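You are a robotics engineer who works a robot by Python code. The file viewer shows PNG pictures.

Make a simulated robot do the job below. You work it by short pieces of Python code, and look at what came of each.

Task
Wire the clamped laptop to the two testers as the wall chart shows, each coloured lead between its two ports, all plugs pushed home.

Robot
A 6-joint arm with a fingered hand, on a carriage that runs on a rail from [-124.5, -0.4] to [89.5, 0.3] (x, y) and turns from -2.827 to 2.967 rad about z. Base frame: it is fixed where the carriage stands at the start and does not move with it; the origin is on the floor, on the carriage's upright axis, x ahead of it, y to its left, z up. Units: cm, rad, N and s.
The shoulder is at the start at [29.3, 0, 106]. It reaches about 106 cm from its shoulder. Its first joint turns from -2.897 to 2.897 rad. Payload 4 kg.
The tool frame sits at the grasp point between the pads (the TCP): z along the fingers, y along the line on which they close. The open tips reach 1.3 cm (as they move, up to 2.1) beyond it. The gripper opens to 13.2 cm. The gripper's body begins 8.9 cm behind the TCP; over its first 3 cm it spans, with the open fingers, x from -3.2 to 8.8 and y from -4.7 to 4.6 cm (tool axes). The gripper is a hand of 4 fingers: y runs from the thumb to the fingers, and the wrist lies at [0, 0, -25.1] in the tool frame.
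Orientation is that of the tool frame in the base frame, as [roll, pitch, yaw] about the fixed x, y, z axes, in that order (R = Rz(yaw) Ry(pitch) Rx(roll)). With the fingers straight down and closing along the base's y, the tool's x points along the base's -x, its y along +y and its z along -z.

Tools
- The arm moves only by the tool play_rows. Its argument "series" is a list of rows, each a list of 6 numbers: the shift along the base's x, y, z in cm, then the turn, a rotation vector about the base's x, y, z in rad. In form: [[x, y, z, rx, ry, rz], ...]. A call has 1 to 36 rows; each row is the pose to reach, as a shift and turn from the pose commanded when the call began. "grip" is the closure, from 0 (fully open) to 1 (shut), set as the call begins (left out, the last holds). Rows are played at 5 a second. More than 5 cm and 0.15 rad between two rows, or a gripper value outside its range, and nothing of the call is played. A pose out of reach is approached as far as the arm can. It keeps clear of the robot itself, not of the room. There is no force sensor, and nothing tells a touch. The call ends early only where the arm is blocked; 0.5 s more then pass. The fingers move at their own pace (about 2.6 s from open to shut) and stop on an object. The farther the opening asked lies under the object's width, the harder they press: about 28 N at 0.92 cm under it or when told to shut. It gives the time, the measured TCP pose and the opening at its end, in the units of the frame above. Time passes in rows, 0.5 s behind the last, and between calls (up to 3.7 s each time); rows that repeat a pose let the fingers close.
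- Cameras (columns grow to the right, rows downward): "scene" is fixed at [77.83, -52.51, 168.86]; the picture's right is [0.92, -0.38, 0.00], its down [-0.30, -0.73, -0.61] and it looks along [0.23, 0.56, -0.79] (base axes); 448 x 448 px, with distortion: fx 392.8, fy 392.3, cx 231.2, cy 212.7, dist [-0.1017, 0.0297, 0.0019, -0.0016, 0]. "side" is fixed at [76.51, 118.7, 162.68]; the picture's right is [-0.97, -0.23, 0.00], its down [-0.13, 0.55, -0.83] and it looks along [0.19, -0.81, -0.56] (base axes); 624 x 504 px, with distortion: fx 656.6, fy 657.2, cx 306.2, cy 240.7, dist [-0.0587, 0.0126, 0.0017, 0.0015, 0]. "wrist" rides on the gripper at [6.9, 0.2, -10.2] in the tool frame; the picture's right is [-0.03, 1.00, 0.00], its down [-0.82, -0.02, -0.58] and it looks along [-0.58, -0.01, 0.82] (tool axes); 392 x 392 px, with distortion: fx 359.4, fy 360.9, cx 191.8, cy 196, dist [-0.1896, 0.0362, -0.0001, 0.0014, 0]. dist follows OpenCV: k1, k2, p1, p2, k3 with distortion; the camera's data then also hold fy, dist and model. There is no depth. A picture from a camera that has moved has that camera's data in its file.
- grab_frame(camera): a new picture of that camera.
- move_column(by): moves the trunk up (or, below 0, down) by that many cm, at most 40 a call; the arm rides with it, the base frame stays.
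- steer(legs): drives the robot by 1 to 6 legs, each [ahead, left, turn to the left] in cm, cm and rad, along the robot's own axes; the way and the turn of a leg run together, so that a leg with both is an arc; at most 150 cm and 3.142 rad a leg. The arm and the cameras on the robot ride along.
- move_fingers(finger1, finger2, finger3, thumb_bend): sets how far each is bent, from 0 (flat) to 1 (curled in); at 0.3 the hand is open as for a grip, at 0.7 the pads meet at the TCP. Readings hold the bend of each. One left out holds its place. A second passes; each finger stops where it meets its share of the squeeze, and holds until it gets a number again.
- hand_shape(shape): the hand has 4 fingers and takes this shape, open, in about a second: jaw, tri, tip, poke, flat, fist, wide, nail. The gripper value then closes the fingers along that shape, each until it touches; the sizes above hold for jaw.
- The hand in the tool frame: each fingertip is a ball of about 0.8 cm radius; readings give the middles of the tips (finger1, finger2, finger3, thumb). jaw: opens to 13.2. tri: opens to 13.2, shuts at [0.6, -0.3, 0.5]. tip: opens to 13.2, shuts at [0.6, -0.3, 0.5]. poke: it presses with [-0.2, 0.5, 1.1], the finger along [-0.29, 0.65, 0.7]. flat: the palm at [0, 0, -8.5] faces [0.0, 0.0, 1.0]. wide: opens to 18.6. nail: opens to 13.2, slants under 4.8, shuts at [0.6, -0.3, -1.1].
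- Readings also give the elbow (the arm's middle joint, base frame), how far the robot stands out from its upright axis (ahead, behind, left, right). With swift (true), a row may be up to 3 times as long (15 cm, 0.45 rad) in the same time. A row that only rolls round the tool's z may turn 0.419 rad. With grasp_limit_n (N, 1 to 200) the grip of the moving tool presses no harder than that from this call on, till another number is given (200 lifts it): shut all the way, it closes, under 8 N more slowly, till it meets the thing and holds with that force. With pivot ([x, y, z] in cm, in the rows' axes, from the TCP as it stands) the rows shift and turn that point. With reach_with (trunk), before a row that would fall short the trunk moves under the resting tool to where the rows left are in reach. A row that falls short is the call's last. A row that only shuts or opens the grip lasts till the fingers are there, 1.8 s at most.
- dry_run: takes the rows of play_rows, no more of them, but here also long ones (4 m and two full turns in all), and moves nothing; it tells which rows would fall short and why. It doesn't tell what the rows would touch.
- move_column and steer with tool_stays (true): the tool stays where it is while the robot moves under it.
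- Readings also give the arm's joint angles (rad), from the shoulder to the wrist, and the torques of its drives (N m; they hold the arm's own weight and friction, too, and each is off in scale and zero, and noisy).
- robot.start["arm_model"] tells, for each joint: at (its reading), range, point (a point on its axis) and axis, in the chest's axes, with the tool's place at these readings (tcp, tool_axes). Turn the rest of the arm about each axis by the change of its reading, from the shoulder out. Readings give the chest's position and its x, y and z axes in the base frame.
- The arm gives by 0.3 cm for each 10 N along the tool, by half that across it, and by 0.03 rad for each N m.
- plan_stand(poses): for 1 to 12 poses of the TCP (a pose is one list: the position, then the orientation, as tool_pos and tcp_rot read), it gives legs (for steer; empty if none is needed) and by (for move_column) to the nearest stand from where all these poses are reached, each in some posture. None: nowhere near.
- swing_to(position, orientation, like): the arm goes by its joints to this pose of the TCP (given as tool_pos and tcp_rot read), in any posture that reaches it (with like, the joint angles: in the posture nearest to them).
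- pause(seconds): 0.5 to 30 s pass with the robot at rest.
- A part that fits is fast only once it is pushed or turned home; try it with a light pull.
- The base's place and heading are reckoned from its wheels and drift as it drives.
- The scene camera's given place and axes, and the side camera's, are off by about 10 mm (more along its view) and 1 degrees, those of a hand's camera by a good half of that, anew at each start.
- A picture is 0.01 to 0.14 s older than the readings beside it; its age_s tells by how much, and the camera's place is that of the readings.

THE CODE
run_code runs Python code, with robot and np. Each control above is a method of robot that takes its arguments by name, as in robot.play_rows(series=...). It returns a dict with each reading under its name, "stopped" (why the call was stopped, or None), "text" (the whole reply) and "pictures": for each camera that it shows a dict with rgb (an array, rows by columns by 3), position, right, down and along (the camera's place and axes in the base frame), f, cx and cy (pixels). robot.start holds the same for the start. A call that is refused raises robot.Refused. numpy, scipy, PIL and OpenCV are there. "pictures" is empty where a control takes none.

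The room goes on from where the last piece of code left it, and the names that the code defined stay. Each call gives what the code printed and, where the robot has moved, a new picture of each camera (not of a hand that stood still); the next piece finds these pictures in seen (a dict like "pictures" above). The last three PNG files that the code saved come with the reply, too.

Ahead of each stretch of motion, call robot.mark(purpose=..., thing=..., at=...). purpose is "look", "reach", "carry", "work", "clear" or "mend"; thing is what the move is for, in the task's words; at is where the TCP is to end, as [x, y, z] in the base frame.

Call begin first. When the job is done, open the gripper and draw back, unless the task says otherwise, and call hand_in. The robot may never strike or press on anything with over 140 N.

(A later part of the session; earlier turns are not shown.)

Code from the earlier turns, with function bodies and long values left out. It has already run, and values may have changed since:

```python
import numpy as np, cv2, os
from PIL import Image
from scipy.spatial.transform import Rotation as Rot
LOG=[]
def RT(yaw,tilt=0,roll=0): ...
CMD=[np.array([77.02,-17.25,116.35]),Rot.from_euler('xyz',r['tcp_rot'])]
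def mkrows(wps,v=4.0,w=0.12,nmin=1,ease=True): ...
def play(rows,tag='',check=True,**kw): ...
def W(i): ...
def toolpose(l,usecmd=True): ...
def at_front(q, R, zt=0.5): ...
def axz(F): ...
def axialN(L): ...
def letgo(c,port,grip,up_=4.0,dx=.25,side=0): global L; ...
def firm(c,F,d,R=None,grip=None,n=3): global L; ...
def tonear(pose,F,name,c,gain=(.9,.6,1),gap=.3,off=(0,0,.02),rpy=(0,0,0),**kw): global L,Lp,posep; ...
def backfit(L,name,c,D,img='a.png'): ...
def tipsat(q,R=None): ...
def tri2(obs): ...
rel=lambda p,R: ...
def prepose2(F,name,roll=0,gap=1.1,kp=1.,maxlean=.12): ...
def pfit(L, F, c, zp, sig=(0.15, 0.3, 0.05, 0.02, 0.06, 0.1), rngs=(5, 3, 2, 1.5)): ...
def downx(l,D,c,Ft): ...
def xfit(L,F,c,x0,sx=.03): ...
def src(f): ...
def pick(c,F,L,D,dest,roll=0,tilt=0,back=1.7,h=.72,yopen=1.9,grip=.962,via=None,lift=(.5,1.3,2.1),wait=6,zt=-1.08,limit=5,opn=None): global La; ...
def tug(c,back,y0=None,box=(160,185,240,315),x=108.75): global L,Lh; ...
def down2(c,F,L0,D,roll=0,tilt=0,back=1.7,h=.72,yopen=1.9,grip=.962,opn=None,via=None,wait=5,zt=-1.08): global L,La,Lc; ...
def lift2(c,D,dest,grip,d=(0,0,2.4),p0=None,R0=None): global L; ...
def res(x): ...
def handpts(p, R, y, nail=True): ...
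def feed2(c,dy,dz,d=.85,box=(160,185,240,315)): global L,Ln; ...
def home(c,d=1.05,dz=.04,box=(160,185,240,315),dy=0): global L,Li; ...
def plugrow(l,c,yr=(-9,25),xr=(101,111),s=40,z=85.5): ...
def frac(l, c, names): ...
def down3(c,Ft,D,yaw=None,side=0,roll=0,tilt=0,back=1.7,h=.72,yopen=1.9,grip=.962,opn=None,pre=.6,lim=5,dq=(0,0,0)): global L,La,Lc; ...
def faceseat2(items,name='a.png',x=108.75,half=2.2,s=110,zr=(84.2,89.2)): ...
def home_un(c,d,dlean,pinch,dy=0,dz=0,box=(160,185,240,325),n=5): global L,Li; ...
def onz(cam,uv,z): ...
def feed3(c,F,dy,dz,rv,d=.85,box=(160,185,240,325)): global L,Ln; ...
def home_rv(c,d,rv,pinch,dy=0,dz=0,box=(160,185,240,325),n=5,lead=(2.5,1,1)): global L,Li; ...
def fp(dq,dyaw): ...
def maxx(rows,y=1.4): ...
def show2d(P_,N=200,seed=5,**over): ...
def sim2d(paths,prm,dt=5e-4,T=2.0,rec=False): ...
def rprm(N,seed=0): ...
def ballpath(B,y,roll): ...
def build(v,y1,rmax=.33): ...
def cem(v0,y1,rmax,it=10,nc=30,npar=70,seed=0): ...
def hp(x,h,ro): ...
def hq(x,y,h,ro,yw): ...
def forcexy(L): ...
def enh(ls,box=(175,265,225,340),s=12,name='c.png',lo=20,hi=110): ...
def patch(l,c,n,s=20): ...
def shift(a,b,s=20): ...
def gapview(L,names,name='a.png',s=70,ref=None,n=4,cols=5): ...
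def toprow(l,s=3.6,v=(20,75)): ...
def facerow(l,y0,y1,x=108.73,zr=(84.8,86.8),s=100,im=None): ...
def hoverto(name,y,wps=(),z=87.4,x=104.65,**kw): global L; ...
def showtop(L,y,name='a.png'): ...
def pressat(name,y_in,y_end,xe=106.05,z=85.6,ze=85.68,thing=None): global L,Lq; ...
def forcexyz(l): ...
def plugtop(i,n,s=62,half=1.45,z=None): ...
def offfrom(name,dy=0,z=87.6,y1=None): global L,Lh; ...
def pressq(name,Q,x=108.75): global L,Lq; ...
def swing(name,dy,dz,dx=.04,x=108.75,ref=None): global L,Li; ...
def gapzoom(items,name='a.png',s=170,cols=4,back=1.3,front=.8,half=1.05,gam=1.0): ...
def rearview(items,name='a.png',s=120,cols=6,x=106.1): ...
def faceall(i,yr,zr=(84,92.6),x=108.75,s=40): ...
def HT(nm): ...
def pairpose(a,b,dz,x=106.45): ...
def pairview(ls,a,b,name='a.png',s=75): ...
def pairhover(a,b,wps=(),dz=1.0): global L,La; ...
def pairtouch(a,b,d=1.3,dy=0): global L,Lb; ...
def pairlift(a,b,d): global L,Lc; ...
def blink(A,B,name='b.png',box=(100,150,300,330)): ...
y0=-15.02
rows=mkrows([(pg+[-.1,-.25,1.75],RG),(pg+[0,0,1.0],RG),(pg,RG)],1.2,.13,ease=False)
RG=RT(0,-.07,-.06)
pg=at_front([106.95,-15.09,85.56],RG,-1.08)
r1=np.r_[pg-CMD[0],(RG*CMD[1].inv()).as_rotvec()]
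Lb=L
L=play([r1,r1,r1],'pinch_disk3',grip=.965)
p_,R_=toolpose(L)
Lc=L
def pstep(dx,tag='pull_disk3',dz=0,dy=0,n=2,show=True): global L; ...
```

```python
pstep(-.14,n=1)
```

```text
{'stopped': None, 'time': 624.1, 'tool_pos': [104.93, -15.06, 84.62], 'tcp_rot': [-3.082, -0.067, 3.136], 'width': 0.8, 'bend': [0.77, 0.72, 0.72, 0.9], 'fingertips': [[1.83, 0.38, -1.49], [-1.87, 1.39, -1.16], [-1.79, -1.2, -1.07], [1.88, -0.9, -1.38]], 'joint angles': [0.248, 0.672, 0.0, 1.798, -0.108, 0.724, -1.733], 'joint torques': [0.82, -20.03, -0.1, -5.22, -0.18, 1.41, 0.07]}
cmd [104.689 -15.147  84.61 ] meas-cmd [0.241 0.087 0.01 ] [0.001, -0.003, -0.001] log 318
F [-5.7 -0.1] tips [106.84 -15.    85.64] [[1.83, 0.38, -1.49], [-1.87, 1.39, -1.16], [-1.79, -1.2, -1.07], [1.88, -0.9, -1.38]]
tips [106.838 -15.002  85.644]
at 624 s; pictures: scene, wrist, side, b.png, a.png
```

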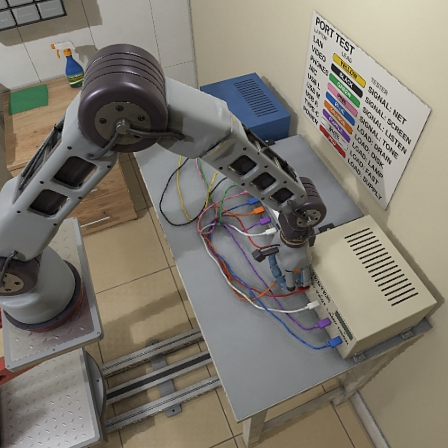

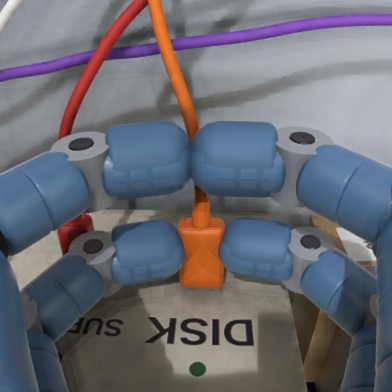

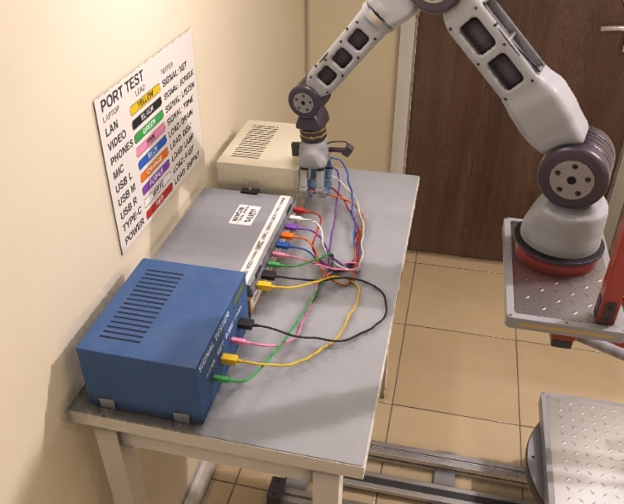

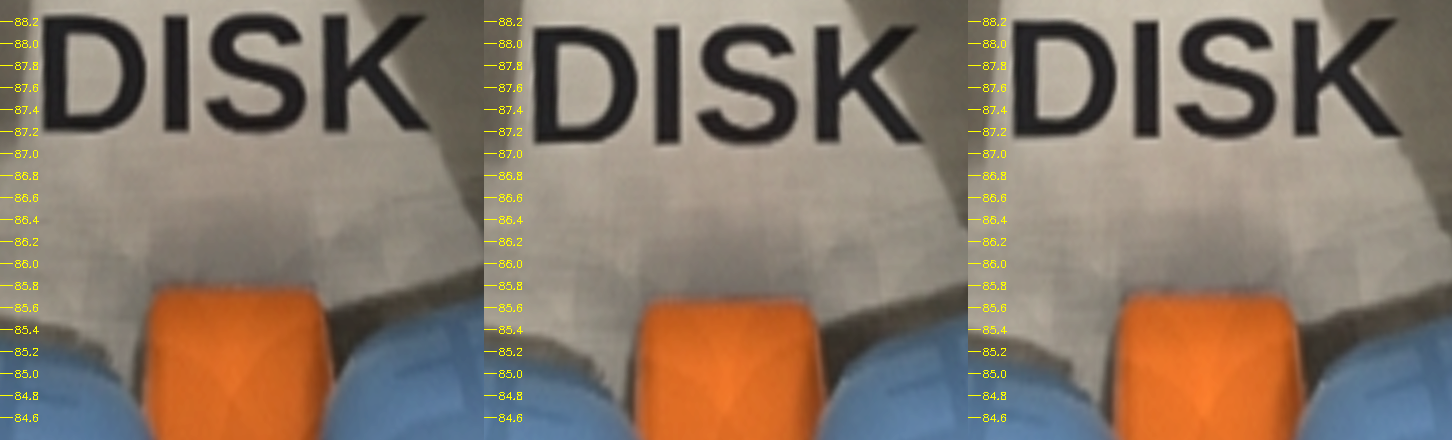

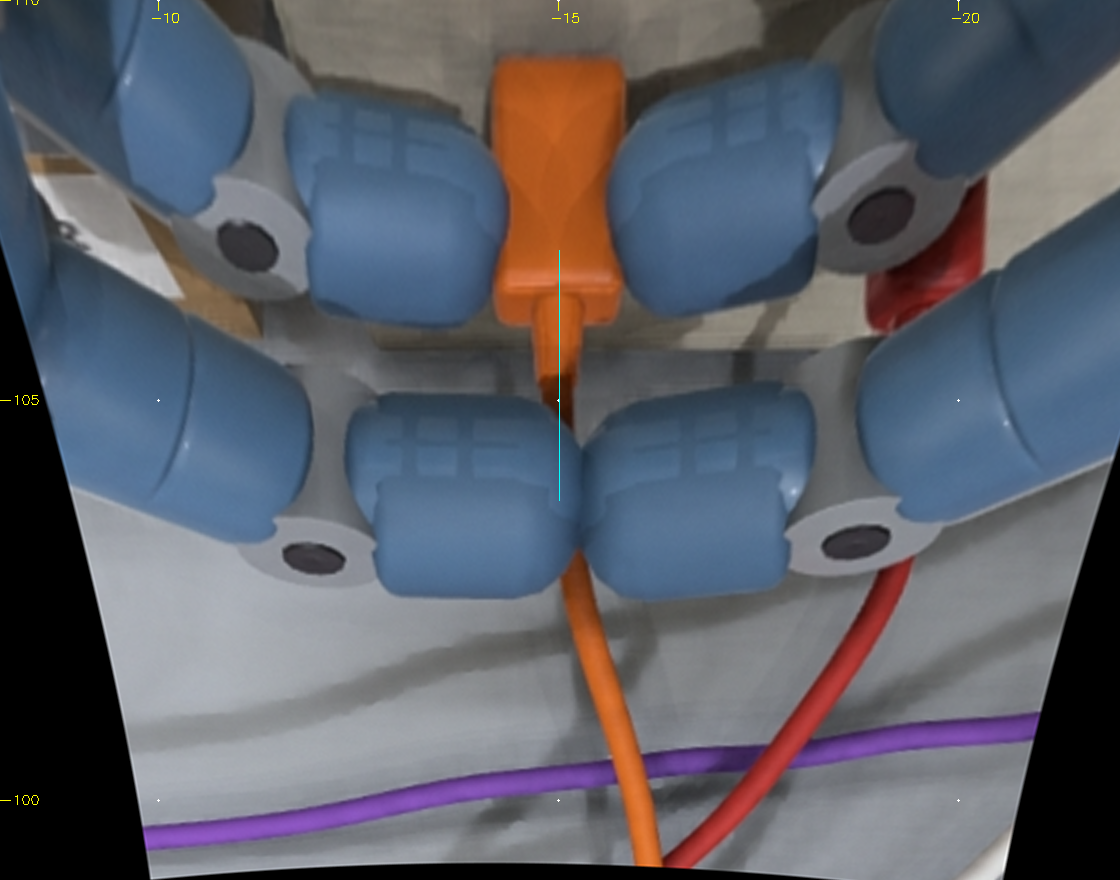

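```python
pstep(-.14,n=1)
```

```text
{'stopped': None, 'time': 624.8, 'tool_pos': [104.74, -15.05, 84.7], 'tcp_rot': [-3.082, -0.067, 3.138], 'width': 0.8, 'bend': [0.77, 0.72, 0.72, 0.9], 'fingertips': [[1.78, 0.46, -1.53], [-1.87, 1.39, -1.16], [-1.79, -1.2, -1.07], [1.88, -0.9, -1.38]], 'joint angles': [0.248, 0.67, 0.0, 1.801, -0.108, 0.724, -1.735], 'joint torques': [0.92, -20.42, -0.26, -4.09, -0.33, 1.22, 0.09]}
cmd [104.549 -15.147  84.61 ] meas-cmd [0.191 0.097 0.09 ] [0.001, -0.003, 0.001] log 319
F [-5.  -0.5] tips [106.64 -15.01  85.67] [[1.78, 0.46, -1.53], [-1.87, 1.39, -1.16], [-1.79, -1.2, -1.07], [1.88, -0.9, -1.38]]
tips [106.644 -15.007  85.673]
at 625 s; pictures: scene, wrist, side, b.png, a.png
```

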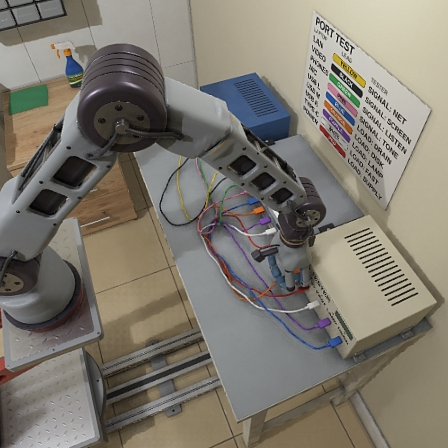

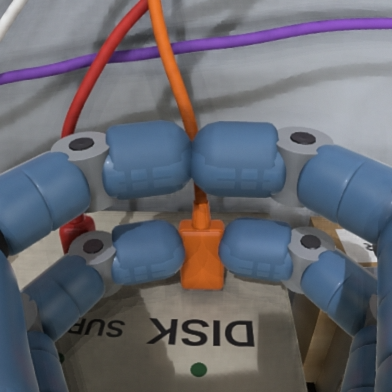

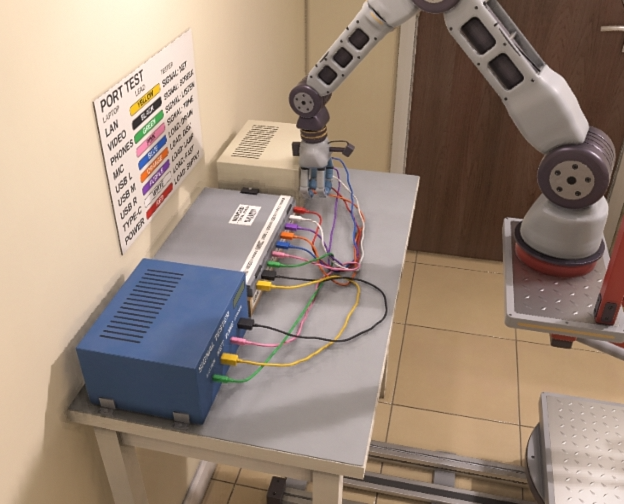

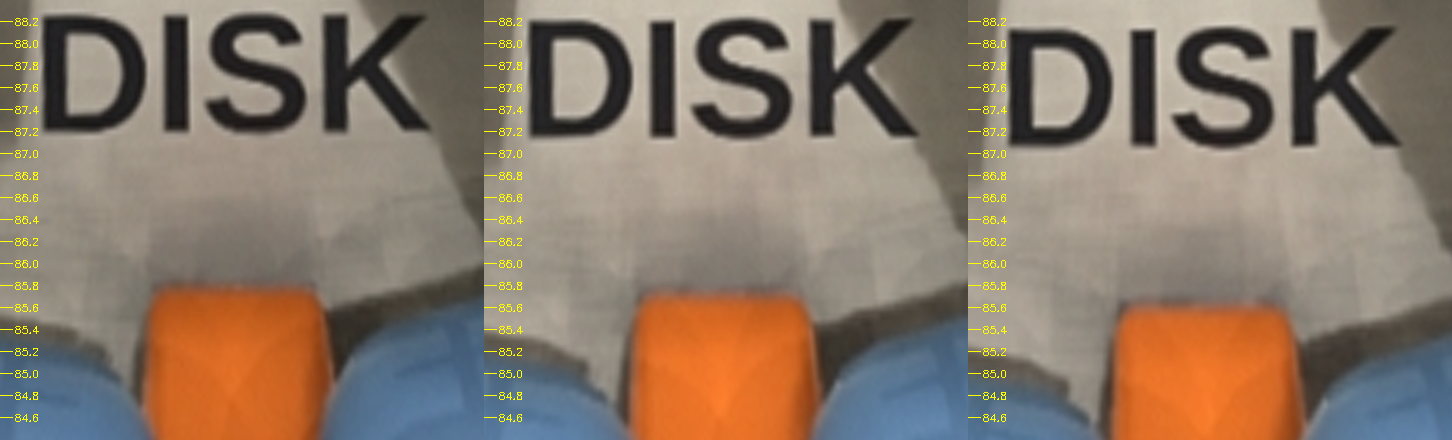

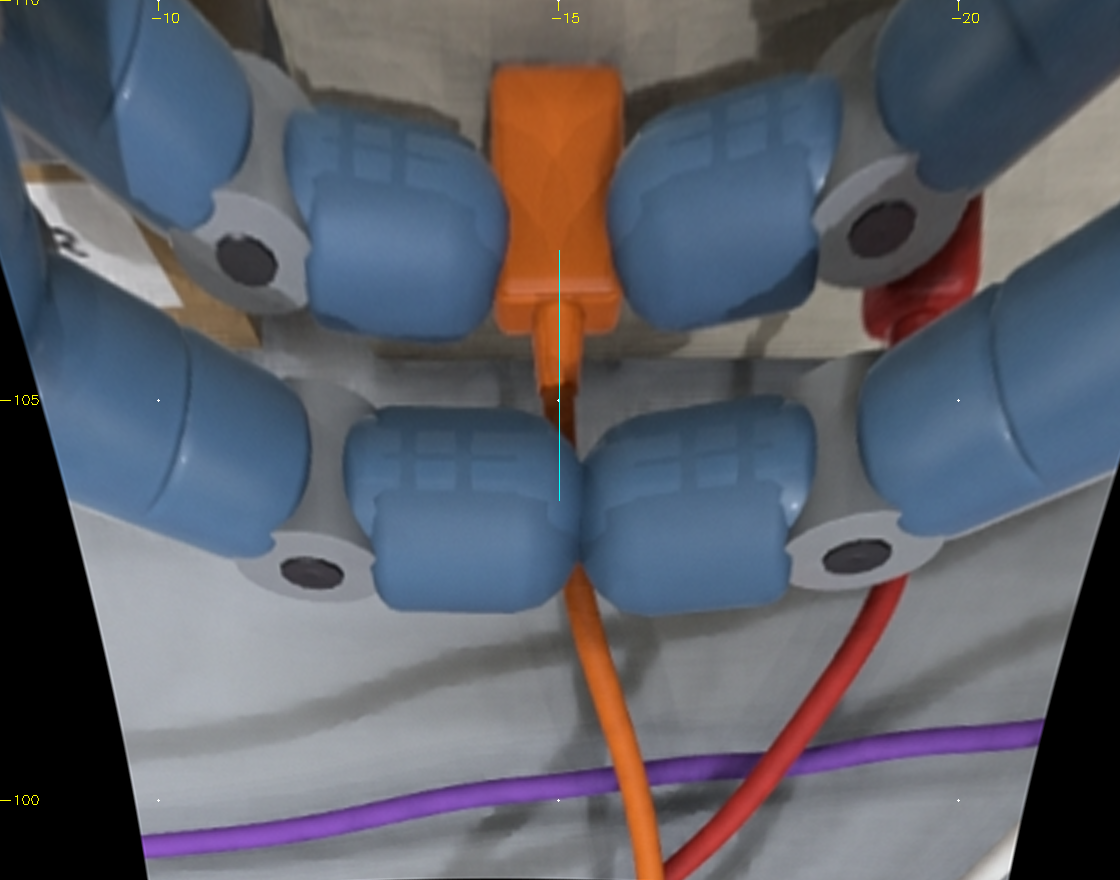

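```python
def vshift(A,B,box):
    x0,y0_,x1,y1=box;a=A['p']['wrist']['rgb'].astype(np.float32);b=B['p']['wrist']['rgb'].astype(np.float32)
    best=[]
    for dy in np.arange(-8,8.01,.1):
        for dx in np.arange(-2,2.01,.25):
            M=np.float32([[1,0,-dx],[0,1,-dy]]);bb=cv2.warpAffine(b[y0_-12:y1+12,x0-12:x1+12],M,(x1-x0+24,y1-y0_+24),flags=cv2.INTER_LINEAR)[12:-12,12:-12]
            aa=a[y0_:y1,x0:x1];u=aa-aa.mean();v=bb-bb.mean();best.append(((u*v).sum()/np.sqrt((u*u).sum()*(v*v).sum()),dx,dy))
    return np.round(max(best),2)
for i in (317,318,319):
    print(i,'label',vshift(LOG[316],LOG[i],(150,312,255,348)),'front',vshift(LOG[316],LOG[i],(183,280,220,294)),'rear',vshift(LOG[316],LOG[i],(182,212,222,224)))
blink(LOG[316],LOG[319],box=(130,190,280,360))
```

```text
317 label [ 0.99  0.25 -0.6 ] front [ 1.    0.25 -0.4 ] rear [ 0.99  0.25 -0.4 ]
318 label [0.99 0.25 1.4 ] front [1.   0.25 1.1 ] rear [0.99 0.25 0.5 ]
319 label [0.97 1.25 2.3 ] front [0.99 0.75 2.2 ] rear [0.99 0.5  2.4 ]
at 625 s; pictures: b.png
```

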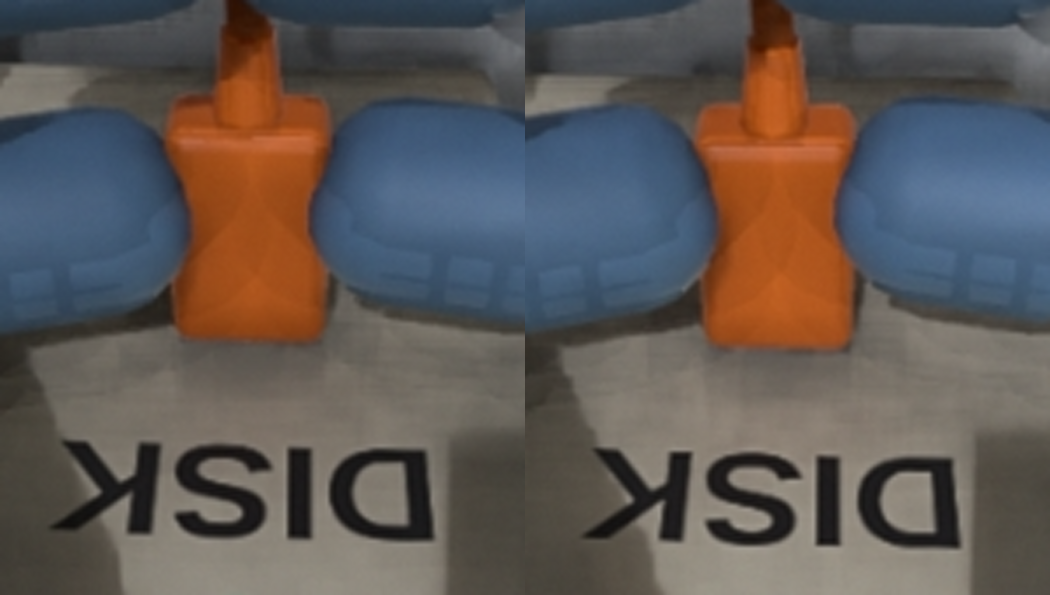

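```python
Lp=L;L=play([[.18,0,0,0,0,0]]*4,'firm_disk3',grip=1.0);p_,R_=toolpose(L);print('F',forcexy(L),'tips',np.round(p_+R_.apply([-1.8,0,-1.08]),2),L['r']['fingertips'])
faceseat2([(Lc,y0),(Lp,y0),(L,y0)],name='b.png',zr=(84.4,88.4));showtop(L,y0)
```

```text
{'stopped': None, 'time': 625.7, 'tool_pos': [104.71, -15.08, 84.68], 'tcp_rot': [-3.085, -0.071, 3.137], 'width': 0.71, 'bend': [0.78, 0.72, 0.73, 0.92], 'fingertips': [[1.82, 0.4, -1.4], [-1.87, 1.39, -1.16], [-1.79, -1.29, -1.22], [1.8, -0.66, -1.52]], 'joint angles': [0.248, 0.67, 0.0, 1.803, -0.108, 0.724, -1.735], 'joint torques': [0.07, -20.73, -0.27, -8.76, -0.1, 0.05, 0.03]}
cmd [104.729 -15.147  84.61 ] meas-cmd [-0.019  0.067  0.07 ] [0.004, 0.001, -0.001] log 320
F [-0.2 -0.1] tips [106.61 -14.98  85.64] [[1.82, 0.4, -1.4], [-1.87, 1.39, -1.16], [-1.79, -1.29, -1.22], [1.8, -0.66, -1.52]]
tips [106.608 -14.976  85.635]
at 627 s; pictures: scene, wrist, side, b.png, a.png
```

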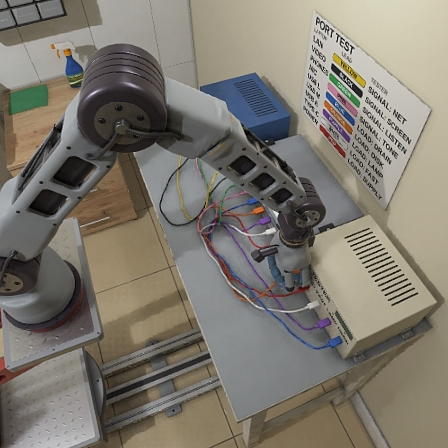

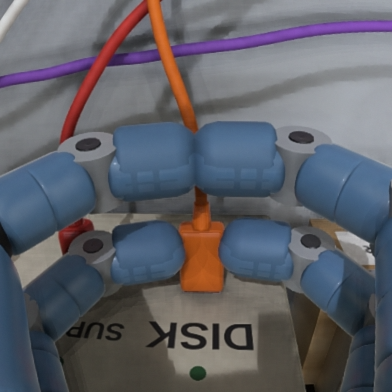

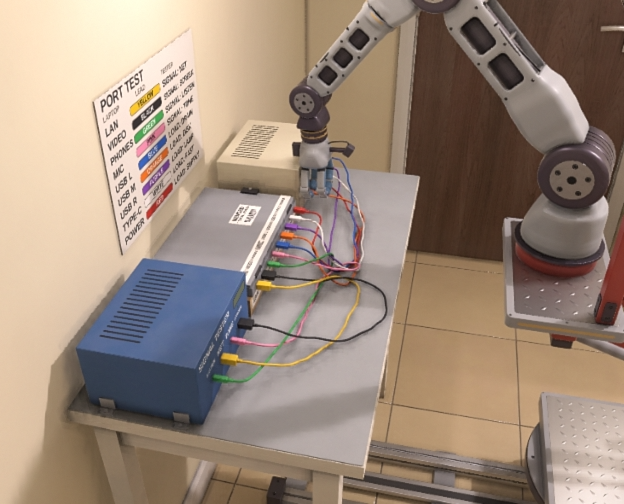

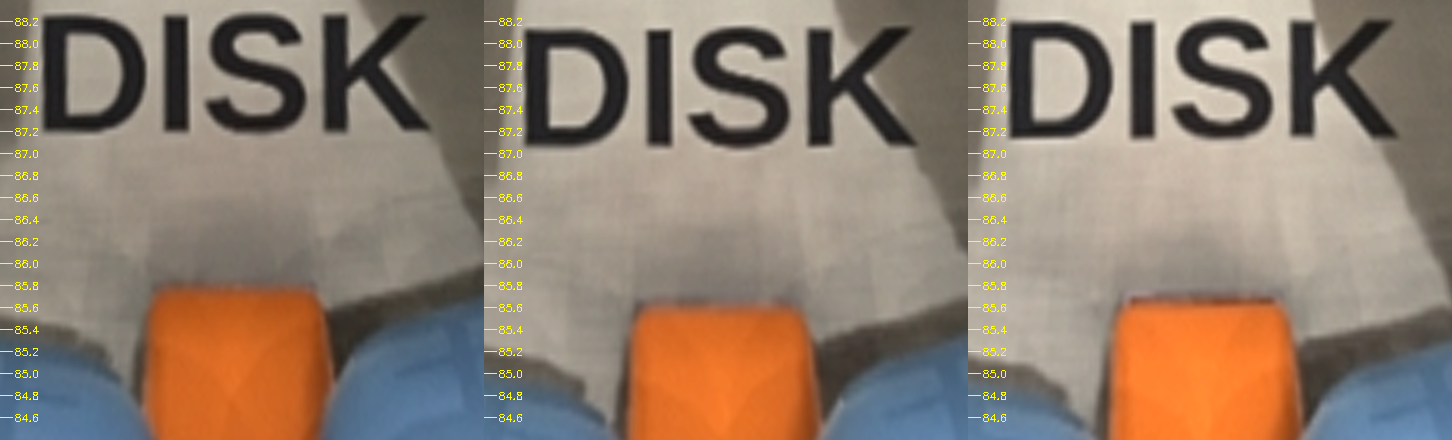

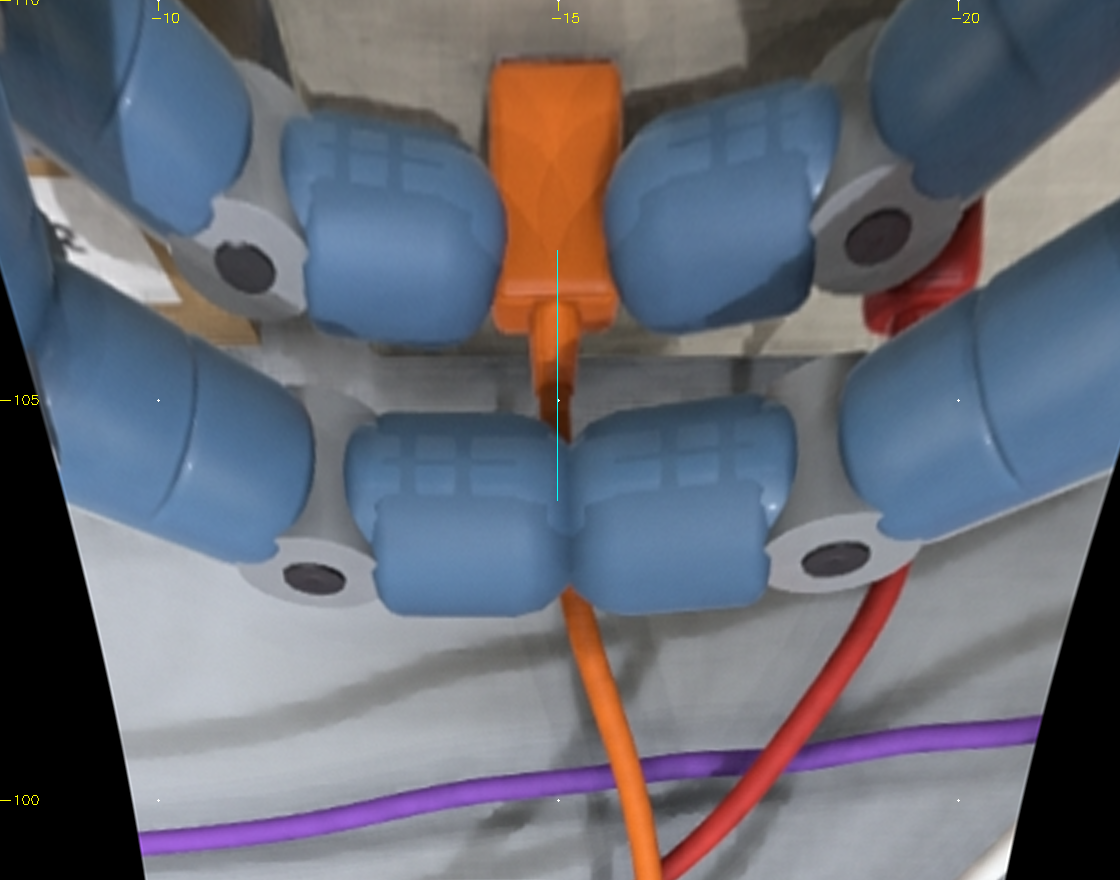

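```python
for i in [197,198,255,256,258,259,260,159,316,319,320]:
    l=LOG[i];p_,R_=toolpose(l);ft=np.array(l['r']['fingertips'])
    print(i,l['tag'],l['r']['width'],l['r']['bend'],l['r']['fingertips'],'front z',np.round((p_+R_.apply(ft))[1:3,2],2),l['r']['joint torques'])
r=robot.grab_frame(camera='wrist');im=r['pictures']['wrist']['rgb']
Image.fromarray(cv2.resize(np.hstack([L['p']['wrist']['rgb'][130:360,80:320],im[130:360,80:320]]),None,fx=3,fy=3,interpolation=cv2.INTER_CUBIC)).save('a.png');print(r['text'][:600])
```

```text
197 in_orange2 0.61 [0.73, 0.72, 0.72, 0.59] [[1.8, 0.93, -1.12], [-1.75, 1.29, -0.92], [-1.78, -1.35, -1.01], [1.87, -1.1, -1.1]] front z [85.58 85.78] [-1.27, -22.77, 0.19, -15.36, 0.22, -1.6, 0.03]
198 home_orange2 0.61 [0.73, 0.72, 0.72, 0.59] [[1.8, 0.93, -1.12], [-1.75, 1.29, -0.92], [-1.78, -1.35, -1.01], [1.87, -1.1, -1.1]] front z [85.61 85.8 ] [-2.4, -23.97, -0.24, -18.75, 0.41, -2.79, 0.08]
255 firm_yellowL 0.47 [0.75, 0.72, 0.72, 0.86] [[1.8, 0.69, -1.19], [-1.81, 1.36, -0.98], [-1.79, -1.35, -1.09], [1.9, -0.76, -1.1]] front z [85.27 85.44] [-0.29, -25.25, 0.03, -9.97, 0.07, -0.04, 0.02]
256 home_yellowL2 0.56 [0.73, 0.72, 0.72, 0.59] [[1.83, 1.1, -1.01], [-1.81, 1.4, -0.91], [-1.81, -1.33, -0.87], [1.91, -1.09, -1.06]] front z [85.22 85.25] [3.44, -26.17, -0.11, -14.35, -0.9, -1.02, 0.02]
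258 firm_yellowL2 0.2 [0.75, 0.73, 0.72, 0.62] [[1.82, 0.69, -0.85], [-1.87, 1.35, -1.36], [-1.73, -1.36, -1.23], [1.86, -0.69, -0.92]] front z [85.8  85.73] [0.17, -26.24, -0.01, -11.67, 0.09, -0.11, -0.03]
259 home_yellowL3 0.11 [0.75, 0.73, 0.72, 0.62] [[1.75, 0.57, -1.06], [-1.89, 1.26, -1.17], [-1.73, -1.36, -1.23], [1.86, -0.67, -1.04]] front z [85.56 85.68] [6.21, -27.54, -0.14, -18.26, -1.35, -2.26, -0.06]
260 home_yellowL4 0.11 [0.75, 0.73, 0.72, 0.62] [[1.75, 0.57, -1.06], [-1.89, 1.26, -1.17], [-1.73, -1.36, -1.23], [1.86, -0.67, -1.04]] front z [85.55 85.68] [5.97, -27.52, -0.61, -20.12, -1.63, -3.0, -0.01]
159 home_black 0.54 [0.76, 0.7, 0.71, 0.87] [[1.79, 0.49, -1.24], [-1.79, 1.58, -0.91], [-1.76, -1.46, -0.87], [1.77, -0.97, -1.16]] front z [85.7 85.8] [2.68, -23.93, -0.03, -20.4, -0.82, -3.24, 0.07]
316 pinch_disk3 0.91 [0.78, 0.72, 0.73, 0.9] [[1.8, 0.38, -1.59], [-1.87, 1.39, -1.16], [-1.79, -1.34, -1.19], [1.86, -0.81, -1.51]] front z [85.65 85.84] [0.39, -22.0, -0.18, -10.2, -0.01, 0.06, -0.02]
319 pull_disk3 0.8 [0.77, 0.72, 0.72, 0.9] [[1.78, 0.46, -1.53], [-1.87, 1.39, -1.16], [-1.79, -1.2, -1.07], [1.88, -0.9, -1.38]] front z [85.67 85.73] [0.92, -20.42, -0.26, -4.09, -0.33, 1.22, 0.09]
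320 firm_disk3 0.71 [0.78, 0.72, 0.73, 0.92] [[1.82, 0.4, -1.4], [-1.87, 1.39, -1.16], [-1.79, -1.29, -1.22], [1.8, -0.66, -1.52]] front z [85.63 85.85] [0.07, -20.73, -0.27, -8.76, -0.1, 0.05, 0.03]
taken
at 629 s; pictures: a.png
```

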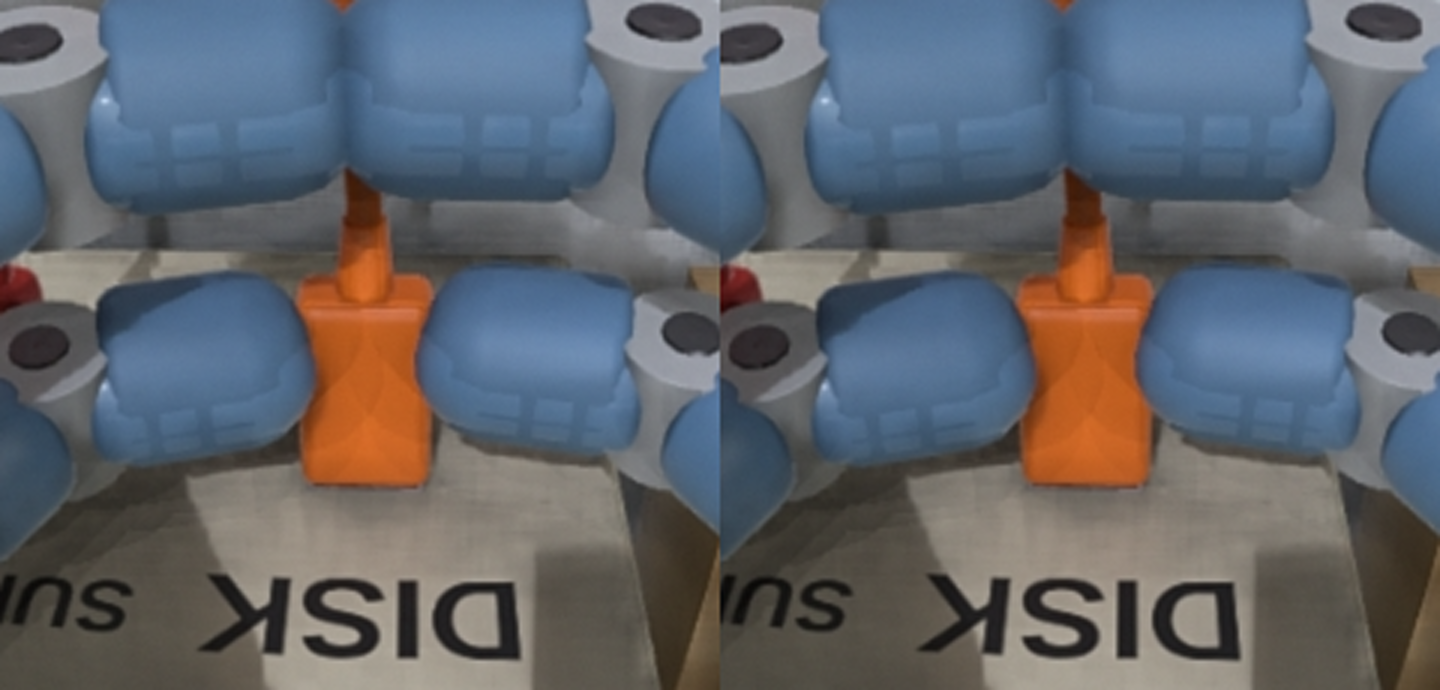

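```python
Lc=L;pstep(-.42,dz=.13,n=3)
print('label',vshift(Lc,L,(150,316,255,352)),'front',vshift(Lc,L,(183,284,220,298)),'rear',vshift(Lc,L,(182,217,222,229)),L['r']['joint torques'])
```

```text
{'stopped': None, 'time': 632.7, 'tool_pos': [104.58, -15.14, 84.66], 'tcp_rot': [-3.085, -0.065, 3.138], 'width': 0.71, 'bend': [0.78, 0.72, 0.73, 0.92], 'fingertips': [[1.82, 0.4, -1.4], [-1.87, 1.39, -1.16], [-1.79, -1.29, -1.22], [1.8, -0.66, -1.52]], 'joint angles': [0.25, 0.667, 0.0, 1.808, -0.108, 0.721, -1.735], 'joint torques': [1.59, -20.02, -0.47, -2.38, -0.35, 1.91, 0.01]}
cmd [104.309 -15.147  84.74 ] meas-cmd [ 0.271  0.007 -0.08 ] [0.004, -0.005, 0.0] log 321
F [-7.9 -1. ] tips [106.47 -15.03  85.66] [[1.82, 0.4, -1.4], [-1.87, 1.39, -1.16], [-1.79, -1.29, -1.22], [1.8, -0.66, -1.52]]
tips [106.468 -15.027  85.656]
label [0.98 0.25 1.7 ] front [0.93 0.5  0.4 ] rear [1.   0.25 0.2 ] [1.59, -20.02, -0.47, -2.38, -0.35, 1.91, 0.01]
at 635 s; pictures: scene, wrist, side, b.png, a.png
```

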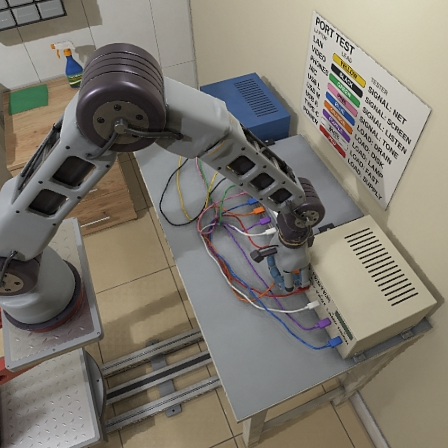

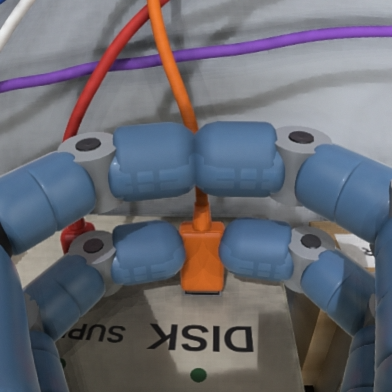

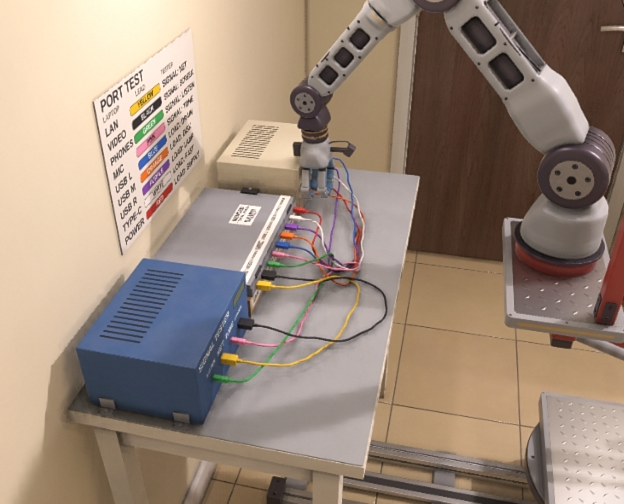

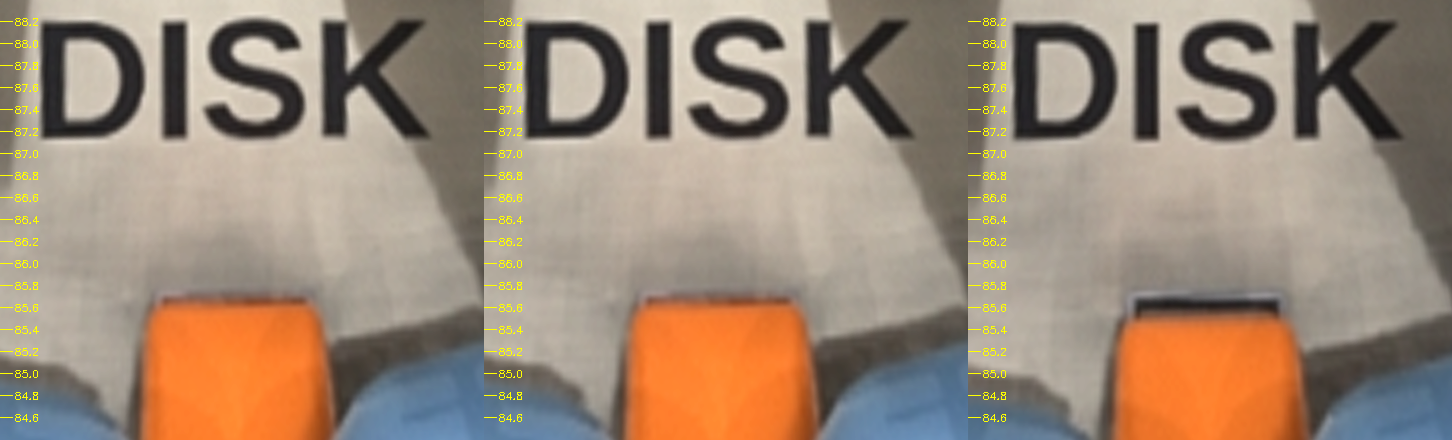

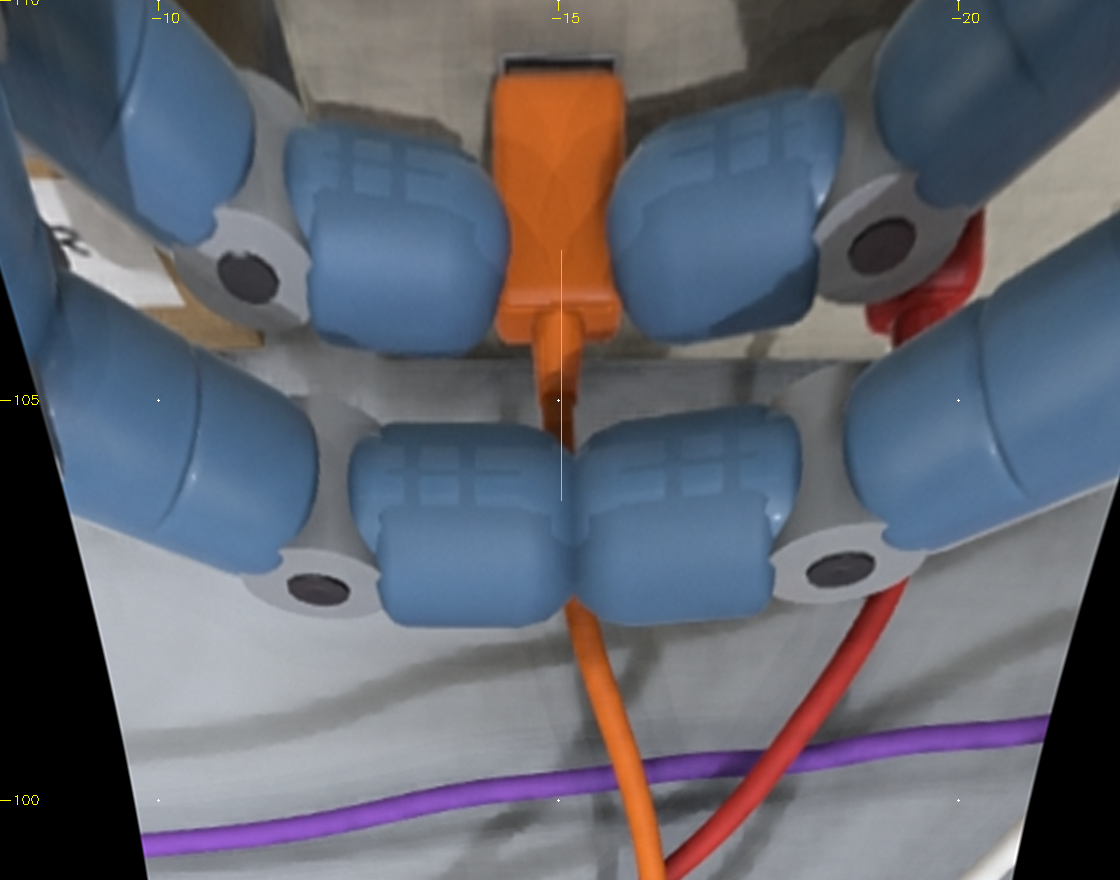

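```python
robot.mark(purpose='work',thing='orange plug in DISK (draw clear, to press home again)',at=(CMD[0]+[-.5,0,0]).tolist())
pstep(-.5,tag='out_disk3',dz=-.03,n=3)
print('label',vshift(Lc,L,(150,316,255,352)),'rear',vshift(Lc,L,(182,217,222,229)),L['r']['joint torques'])
```

```text
{'stopped': None, 'time': 636.6, 'tool_pos': [103.85, -15.05, 84.68], 'tcp_rot': [-3.084, -0.07, 3.136], 'width': 0.71, 'bend': [0.78, 0.72, 0.73, 0.92], 'fingertips': [[1.82, 0.4, -1.4], [-1.87, 1.39, -1.16], [-1.79, -1.29, -1.22], [1.8, -0.66, -1.52]], 'joint angles': [0.253, 0.656, 0.0, 1.831, -0.11, 0.71, -1.735], 'joint torques': [-0.07, -21.95, -0.11, -8.85, -0.04, -0.04, 0.06]}
cmd [103.809 -15.147  84.71 ] meas-cmd [ 0.041  0.097 -0.03 ] [0.003, 0.0, -0.002] log 322
F [0.2 0.1] tips [105.72 -15.02  85.68] [[1.82, 0.4, -1.4], [-1.87, 1.39, -1.16], [-1.79, -1.29, -1.22], [1.8, -0.66, -1.52]]
tips [105.725 -15.023  85.684]
label [0.3  0.75 4.6 ] rear [ 0.99  0.25 -0.1 ] [-0.07, -21.95, -0.11, -8.85, -0.04, -0.04, 0.06]
at 638 s; pictures: scene, wrist, side, b.png, a.png
```

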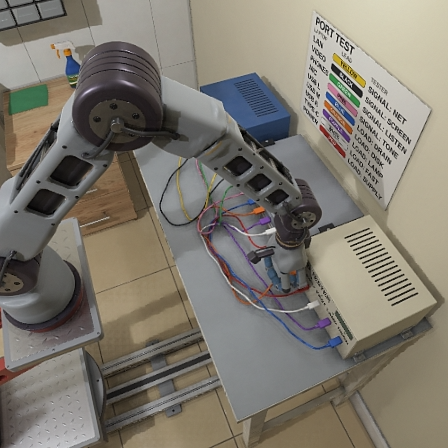

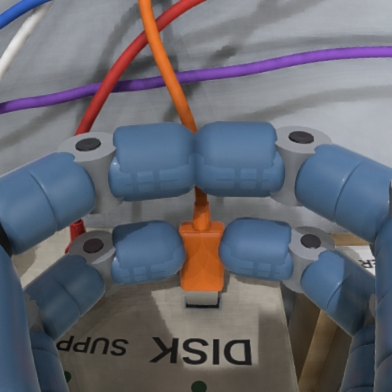

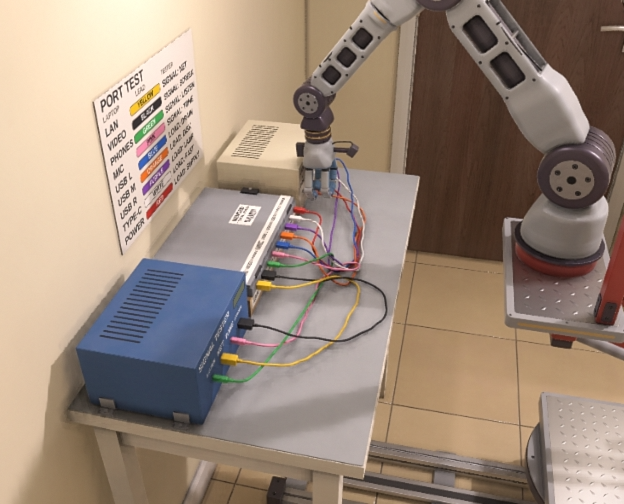

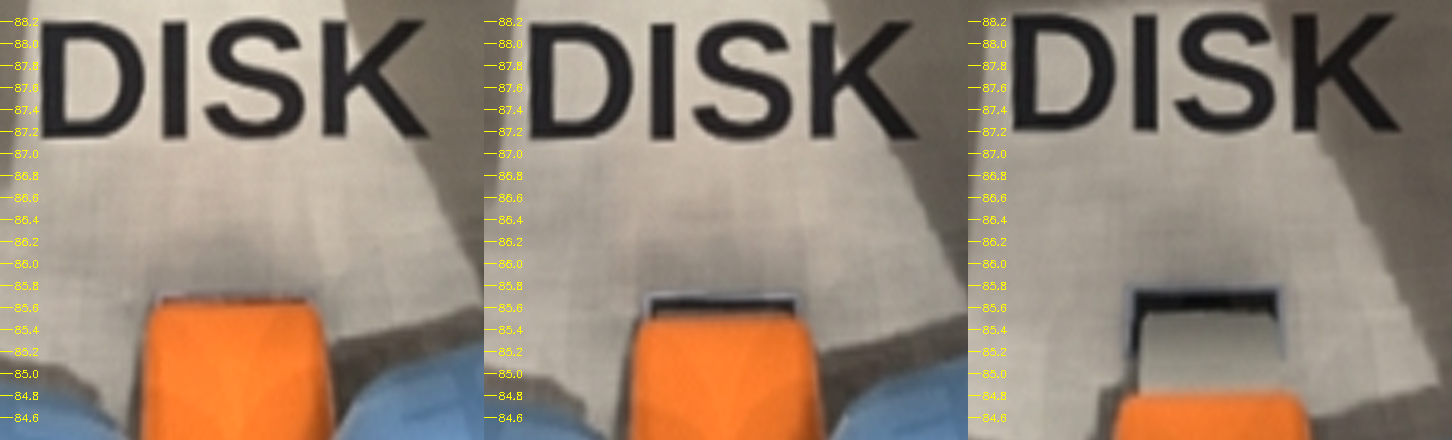

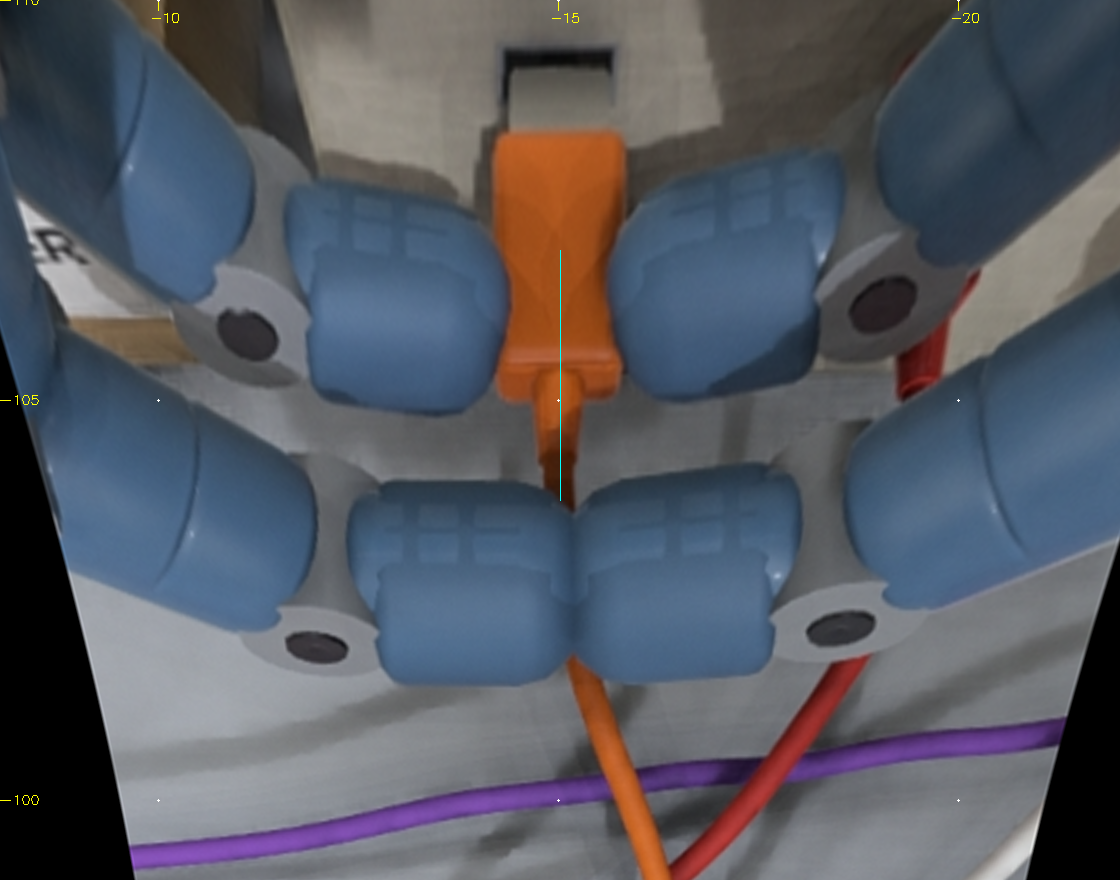

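```python
q0=CMD[0]+CMD[1].apply([-1.8,0,-1.08]);R0=CMD[1];R1=RT(0,-.125,-.06);rv=(R1*R0.inv()).as_rotvec();print(q0,rv)
robot.mark(purpose='work',thing='orange plug in DISK (push home)',at=at_front(q0+[.95,0,.15],R1,-1.08).tolist())
rows=[]
for dx,fr in [(.1,.7),(.35,1),(.7,1),(1.05,1),(1.35,1),(1.55,1)]:
    Rk=Rot.from_rotvec(rv*fr)*R0;rows.append(np.r_[at_front(q0+[dx,.02,.14*fr],Rk,-1.08)-CMD[0],rv*fr])
Lo=L;L=play(rows,'home_disk3');p_,R_=toolpose(L);print('F',forcexy(L),'tips',np.round(p_+R_.apply([-1.8,0,-1.08]),2),L['r']['fingertips'],L['r']['joint torques'])
faceseat2([(301,y0),(Lo,y0),(L,y0)],name='b.png',zr=(84.4,88.4));showtop(L,y0)
```

```text
[105.68 -15.09  85.66] [-0.     0.055 -0.003]
{'stopped': None, 'time': 641.2, 'tool_pos': [104.89, -15.1, 84.93], 'tcp_rot': [-3.087, -0.125, 3.139], 'width': 0.68, 'bend': [0.78, 0.72, 0.72, 0.92], 'fingertips': [[1.82, 0.4, -1.4], [-1.87, 1.39, -1.16], [-1.77, -1.32, -1.09], [1.8, -0.66, -1.52]], 'joint angles': [0.241, 0.695, 0.0, 1.745, -0.115, 0.815, -1.728], 'joint torques': [-1.41, -22.25, -0.06, -16.39, 0.29, -1.95, -0.03]}
cmd [105.309 -15.121  84.954] meas-cmd [-0.419  0.021 -0.024] [0.006, 0.0, 0.004] log 323
F [8.  0.7] tips [106.85 -14.98  85.82] [[1.82, 0.4, -1.4], [-1.87, 1.39, -1.16], [-1.77, -1.32, -1.09], [1.8, -0.66, -1.52]] [-1.41, -22.25, -0.06, -16.39, 0.29, -1.95, -0.03]
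tips [106.853 -14.977  85.822]
at 643 s; pictures: scene, wrist, side, b.png, a.png
```

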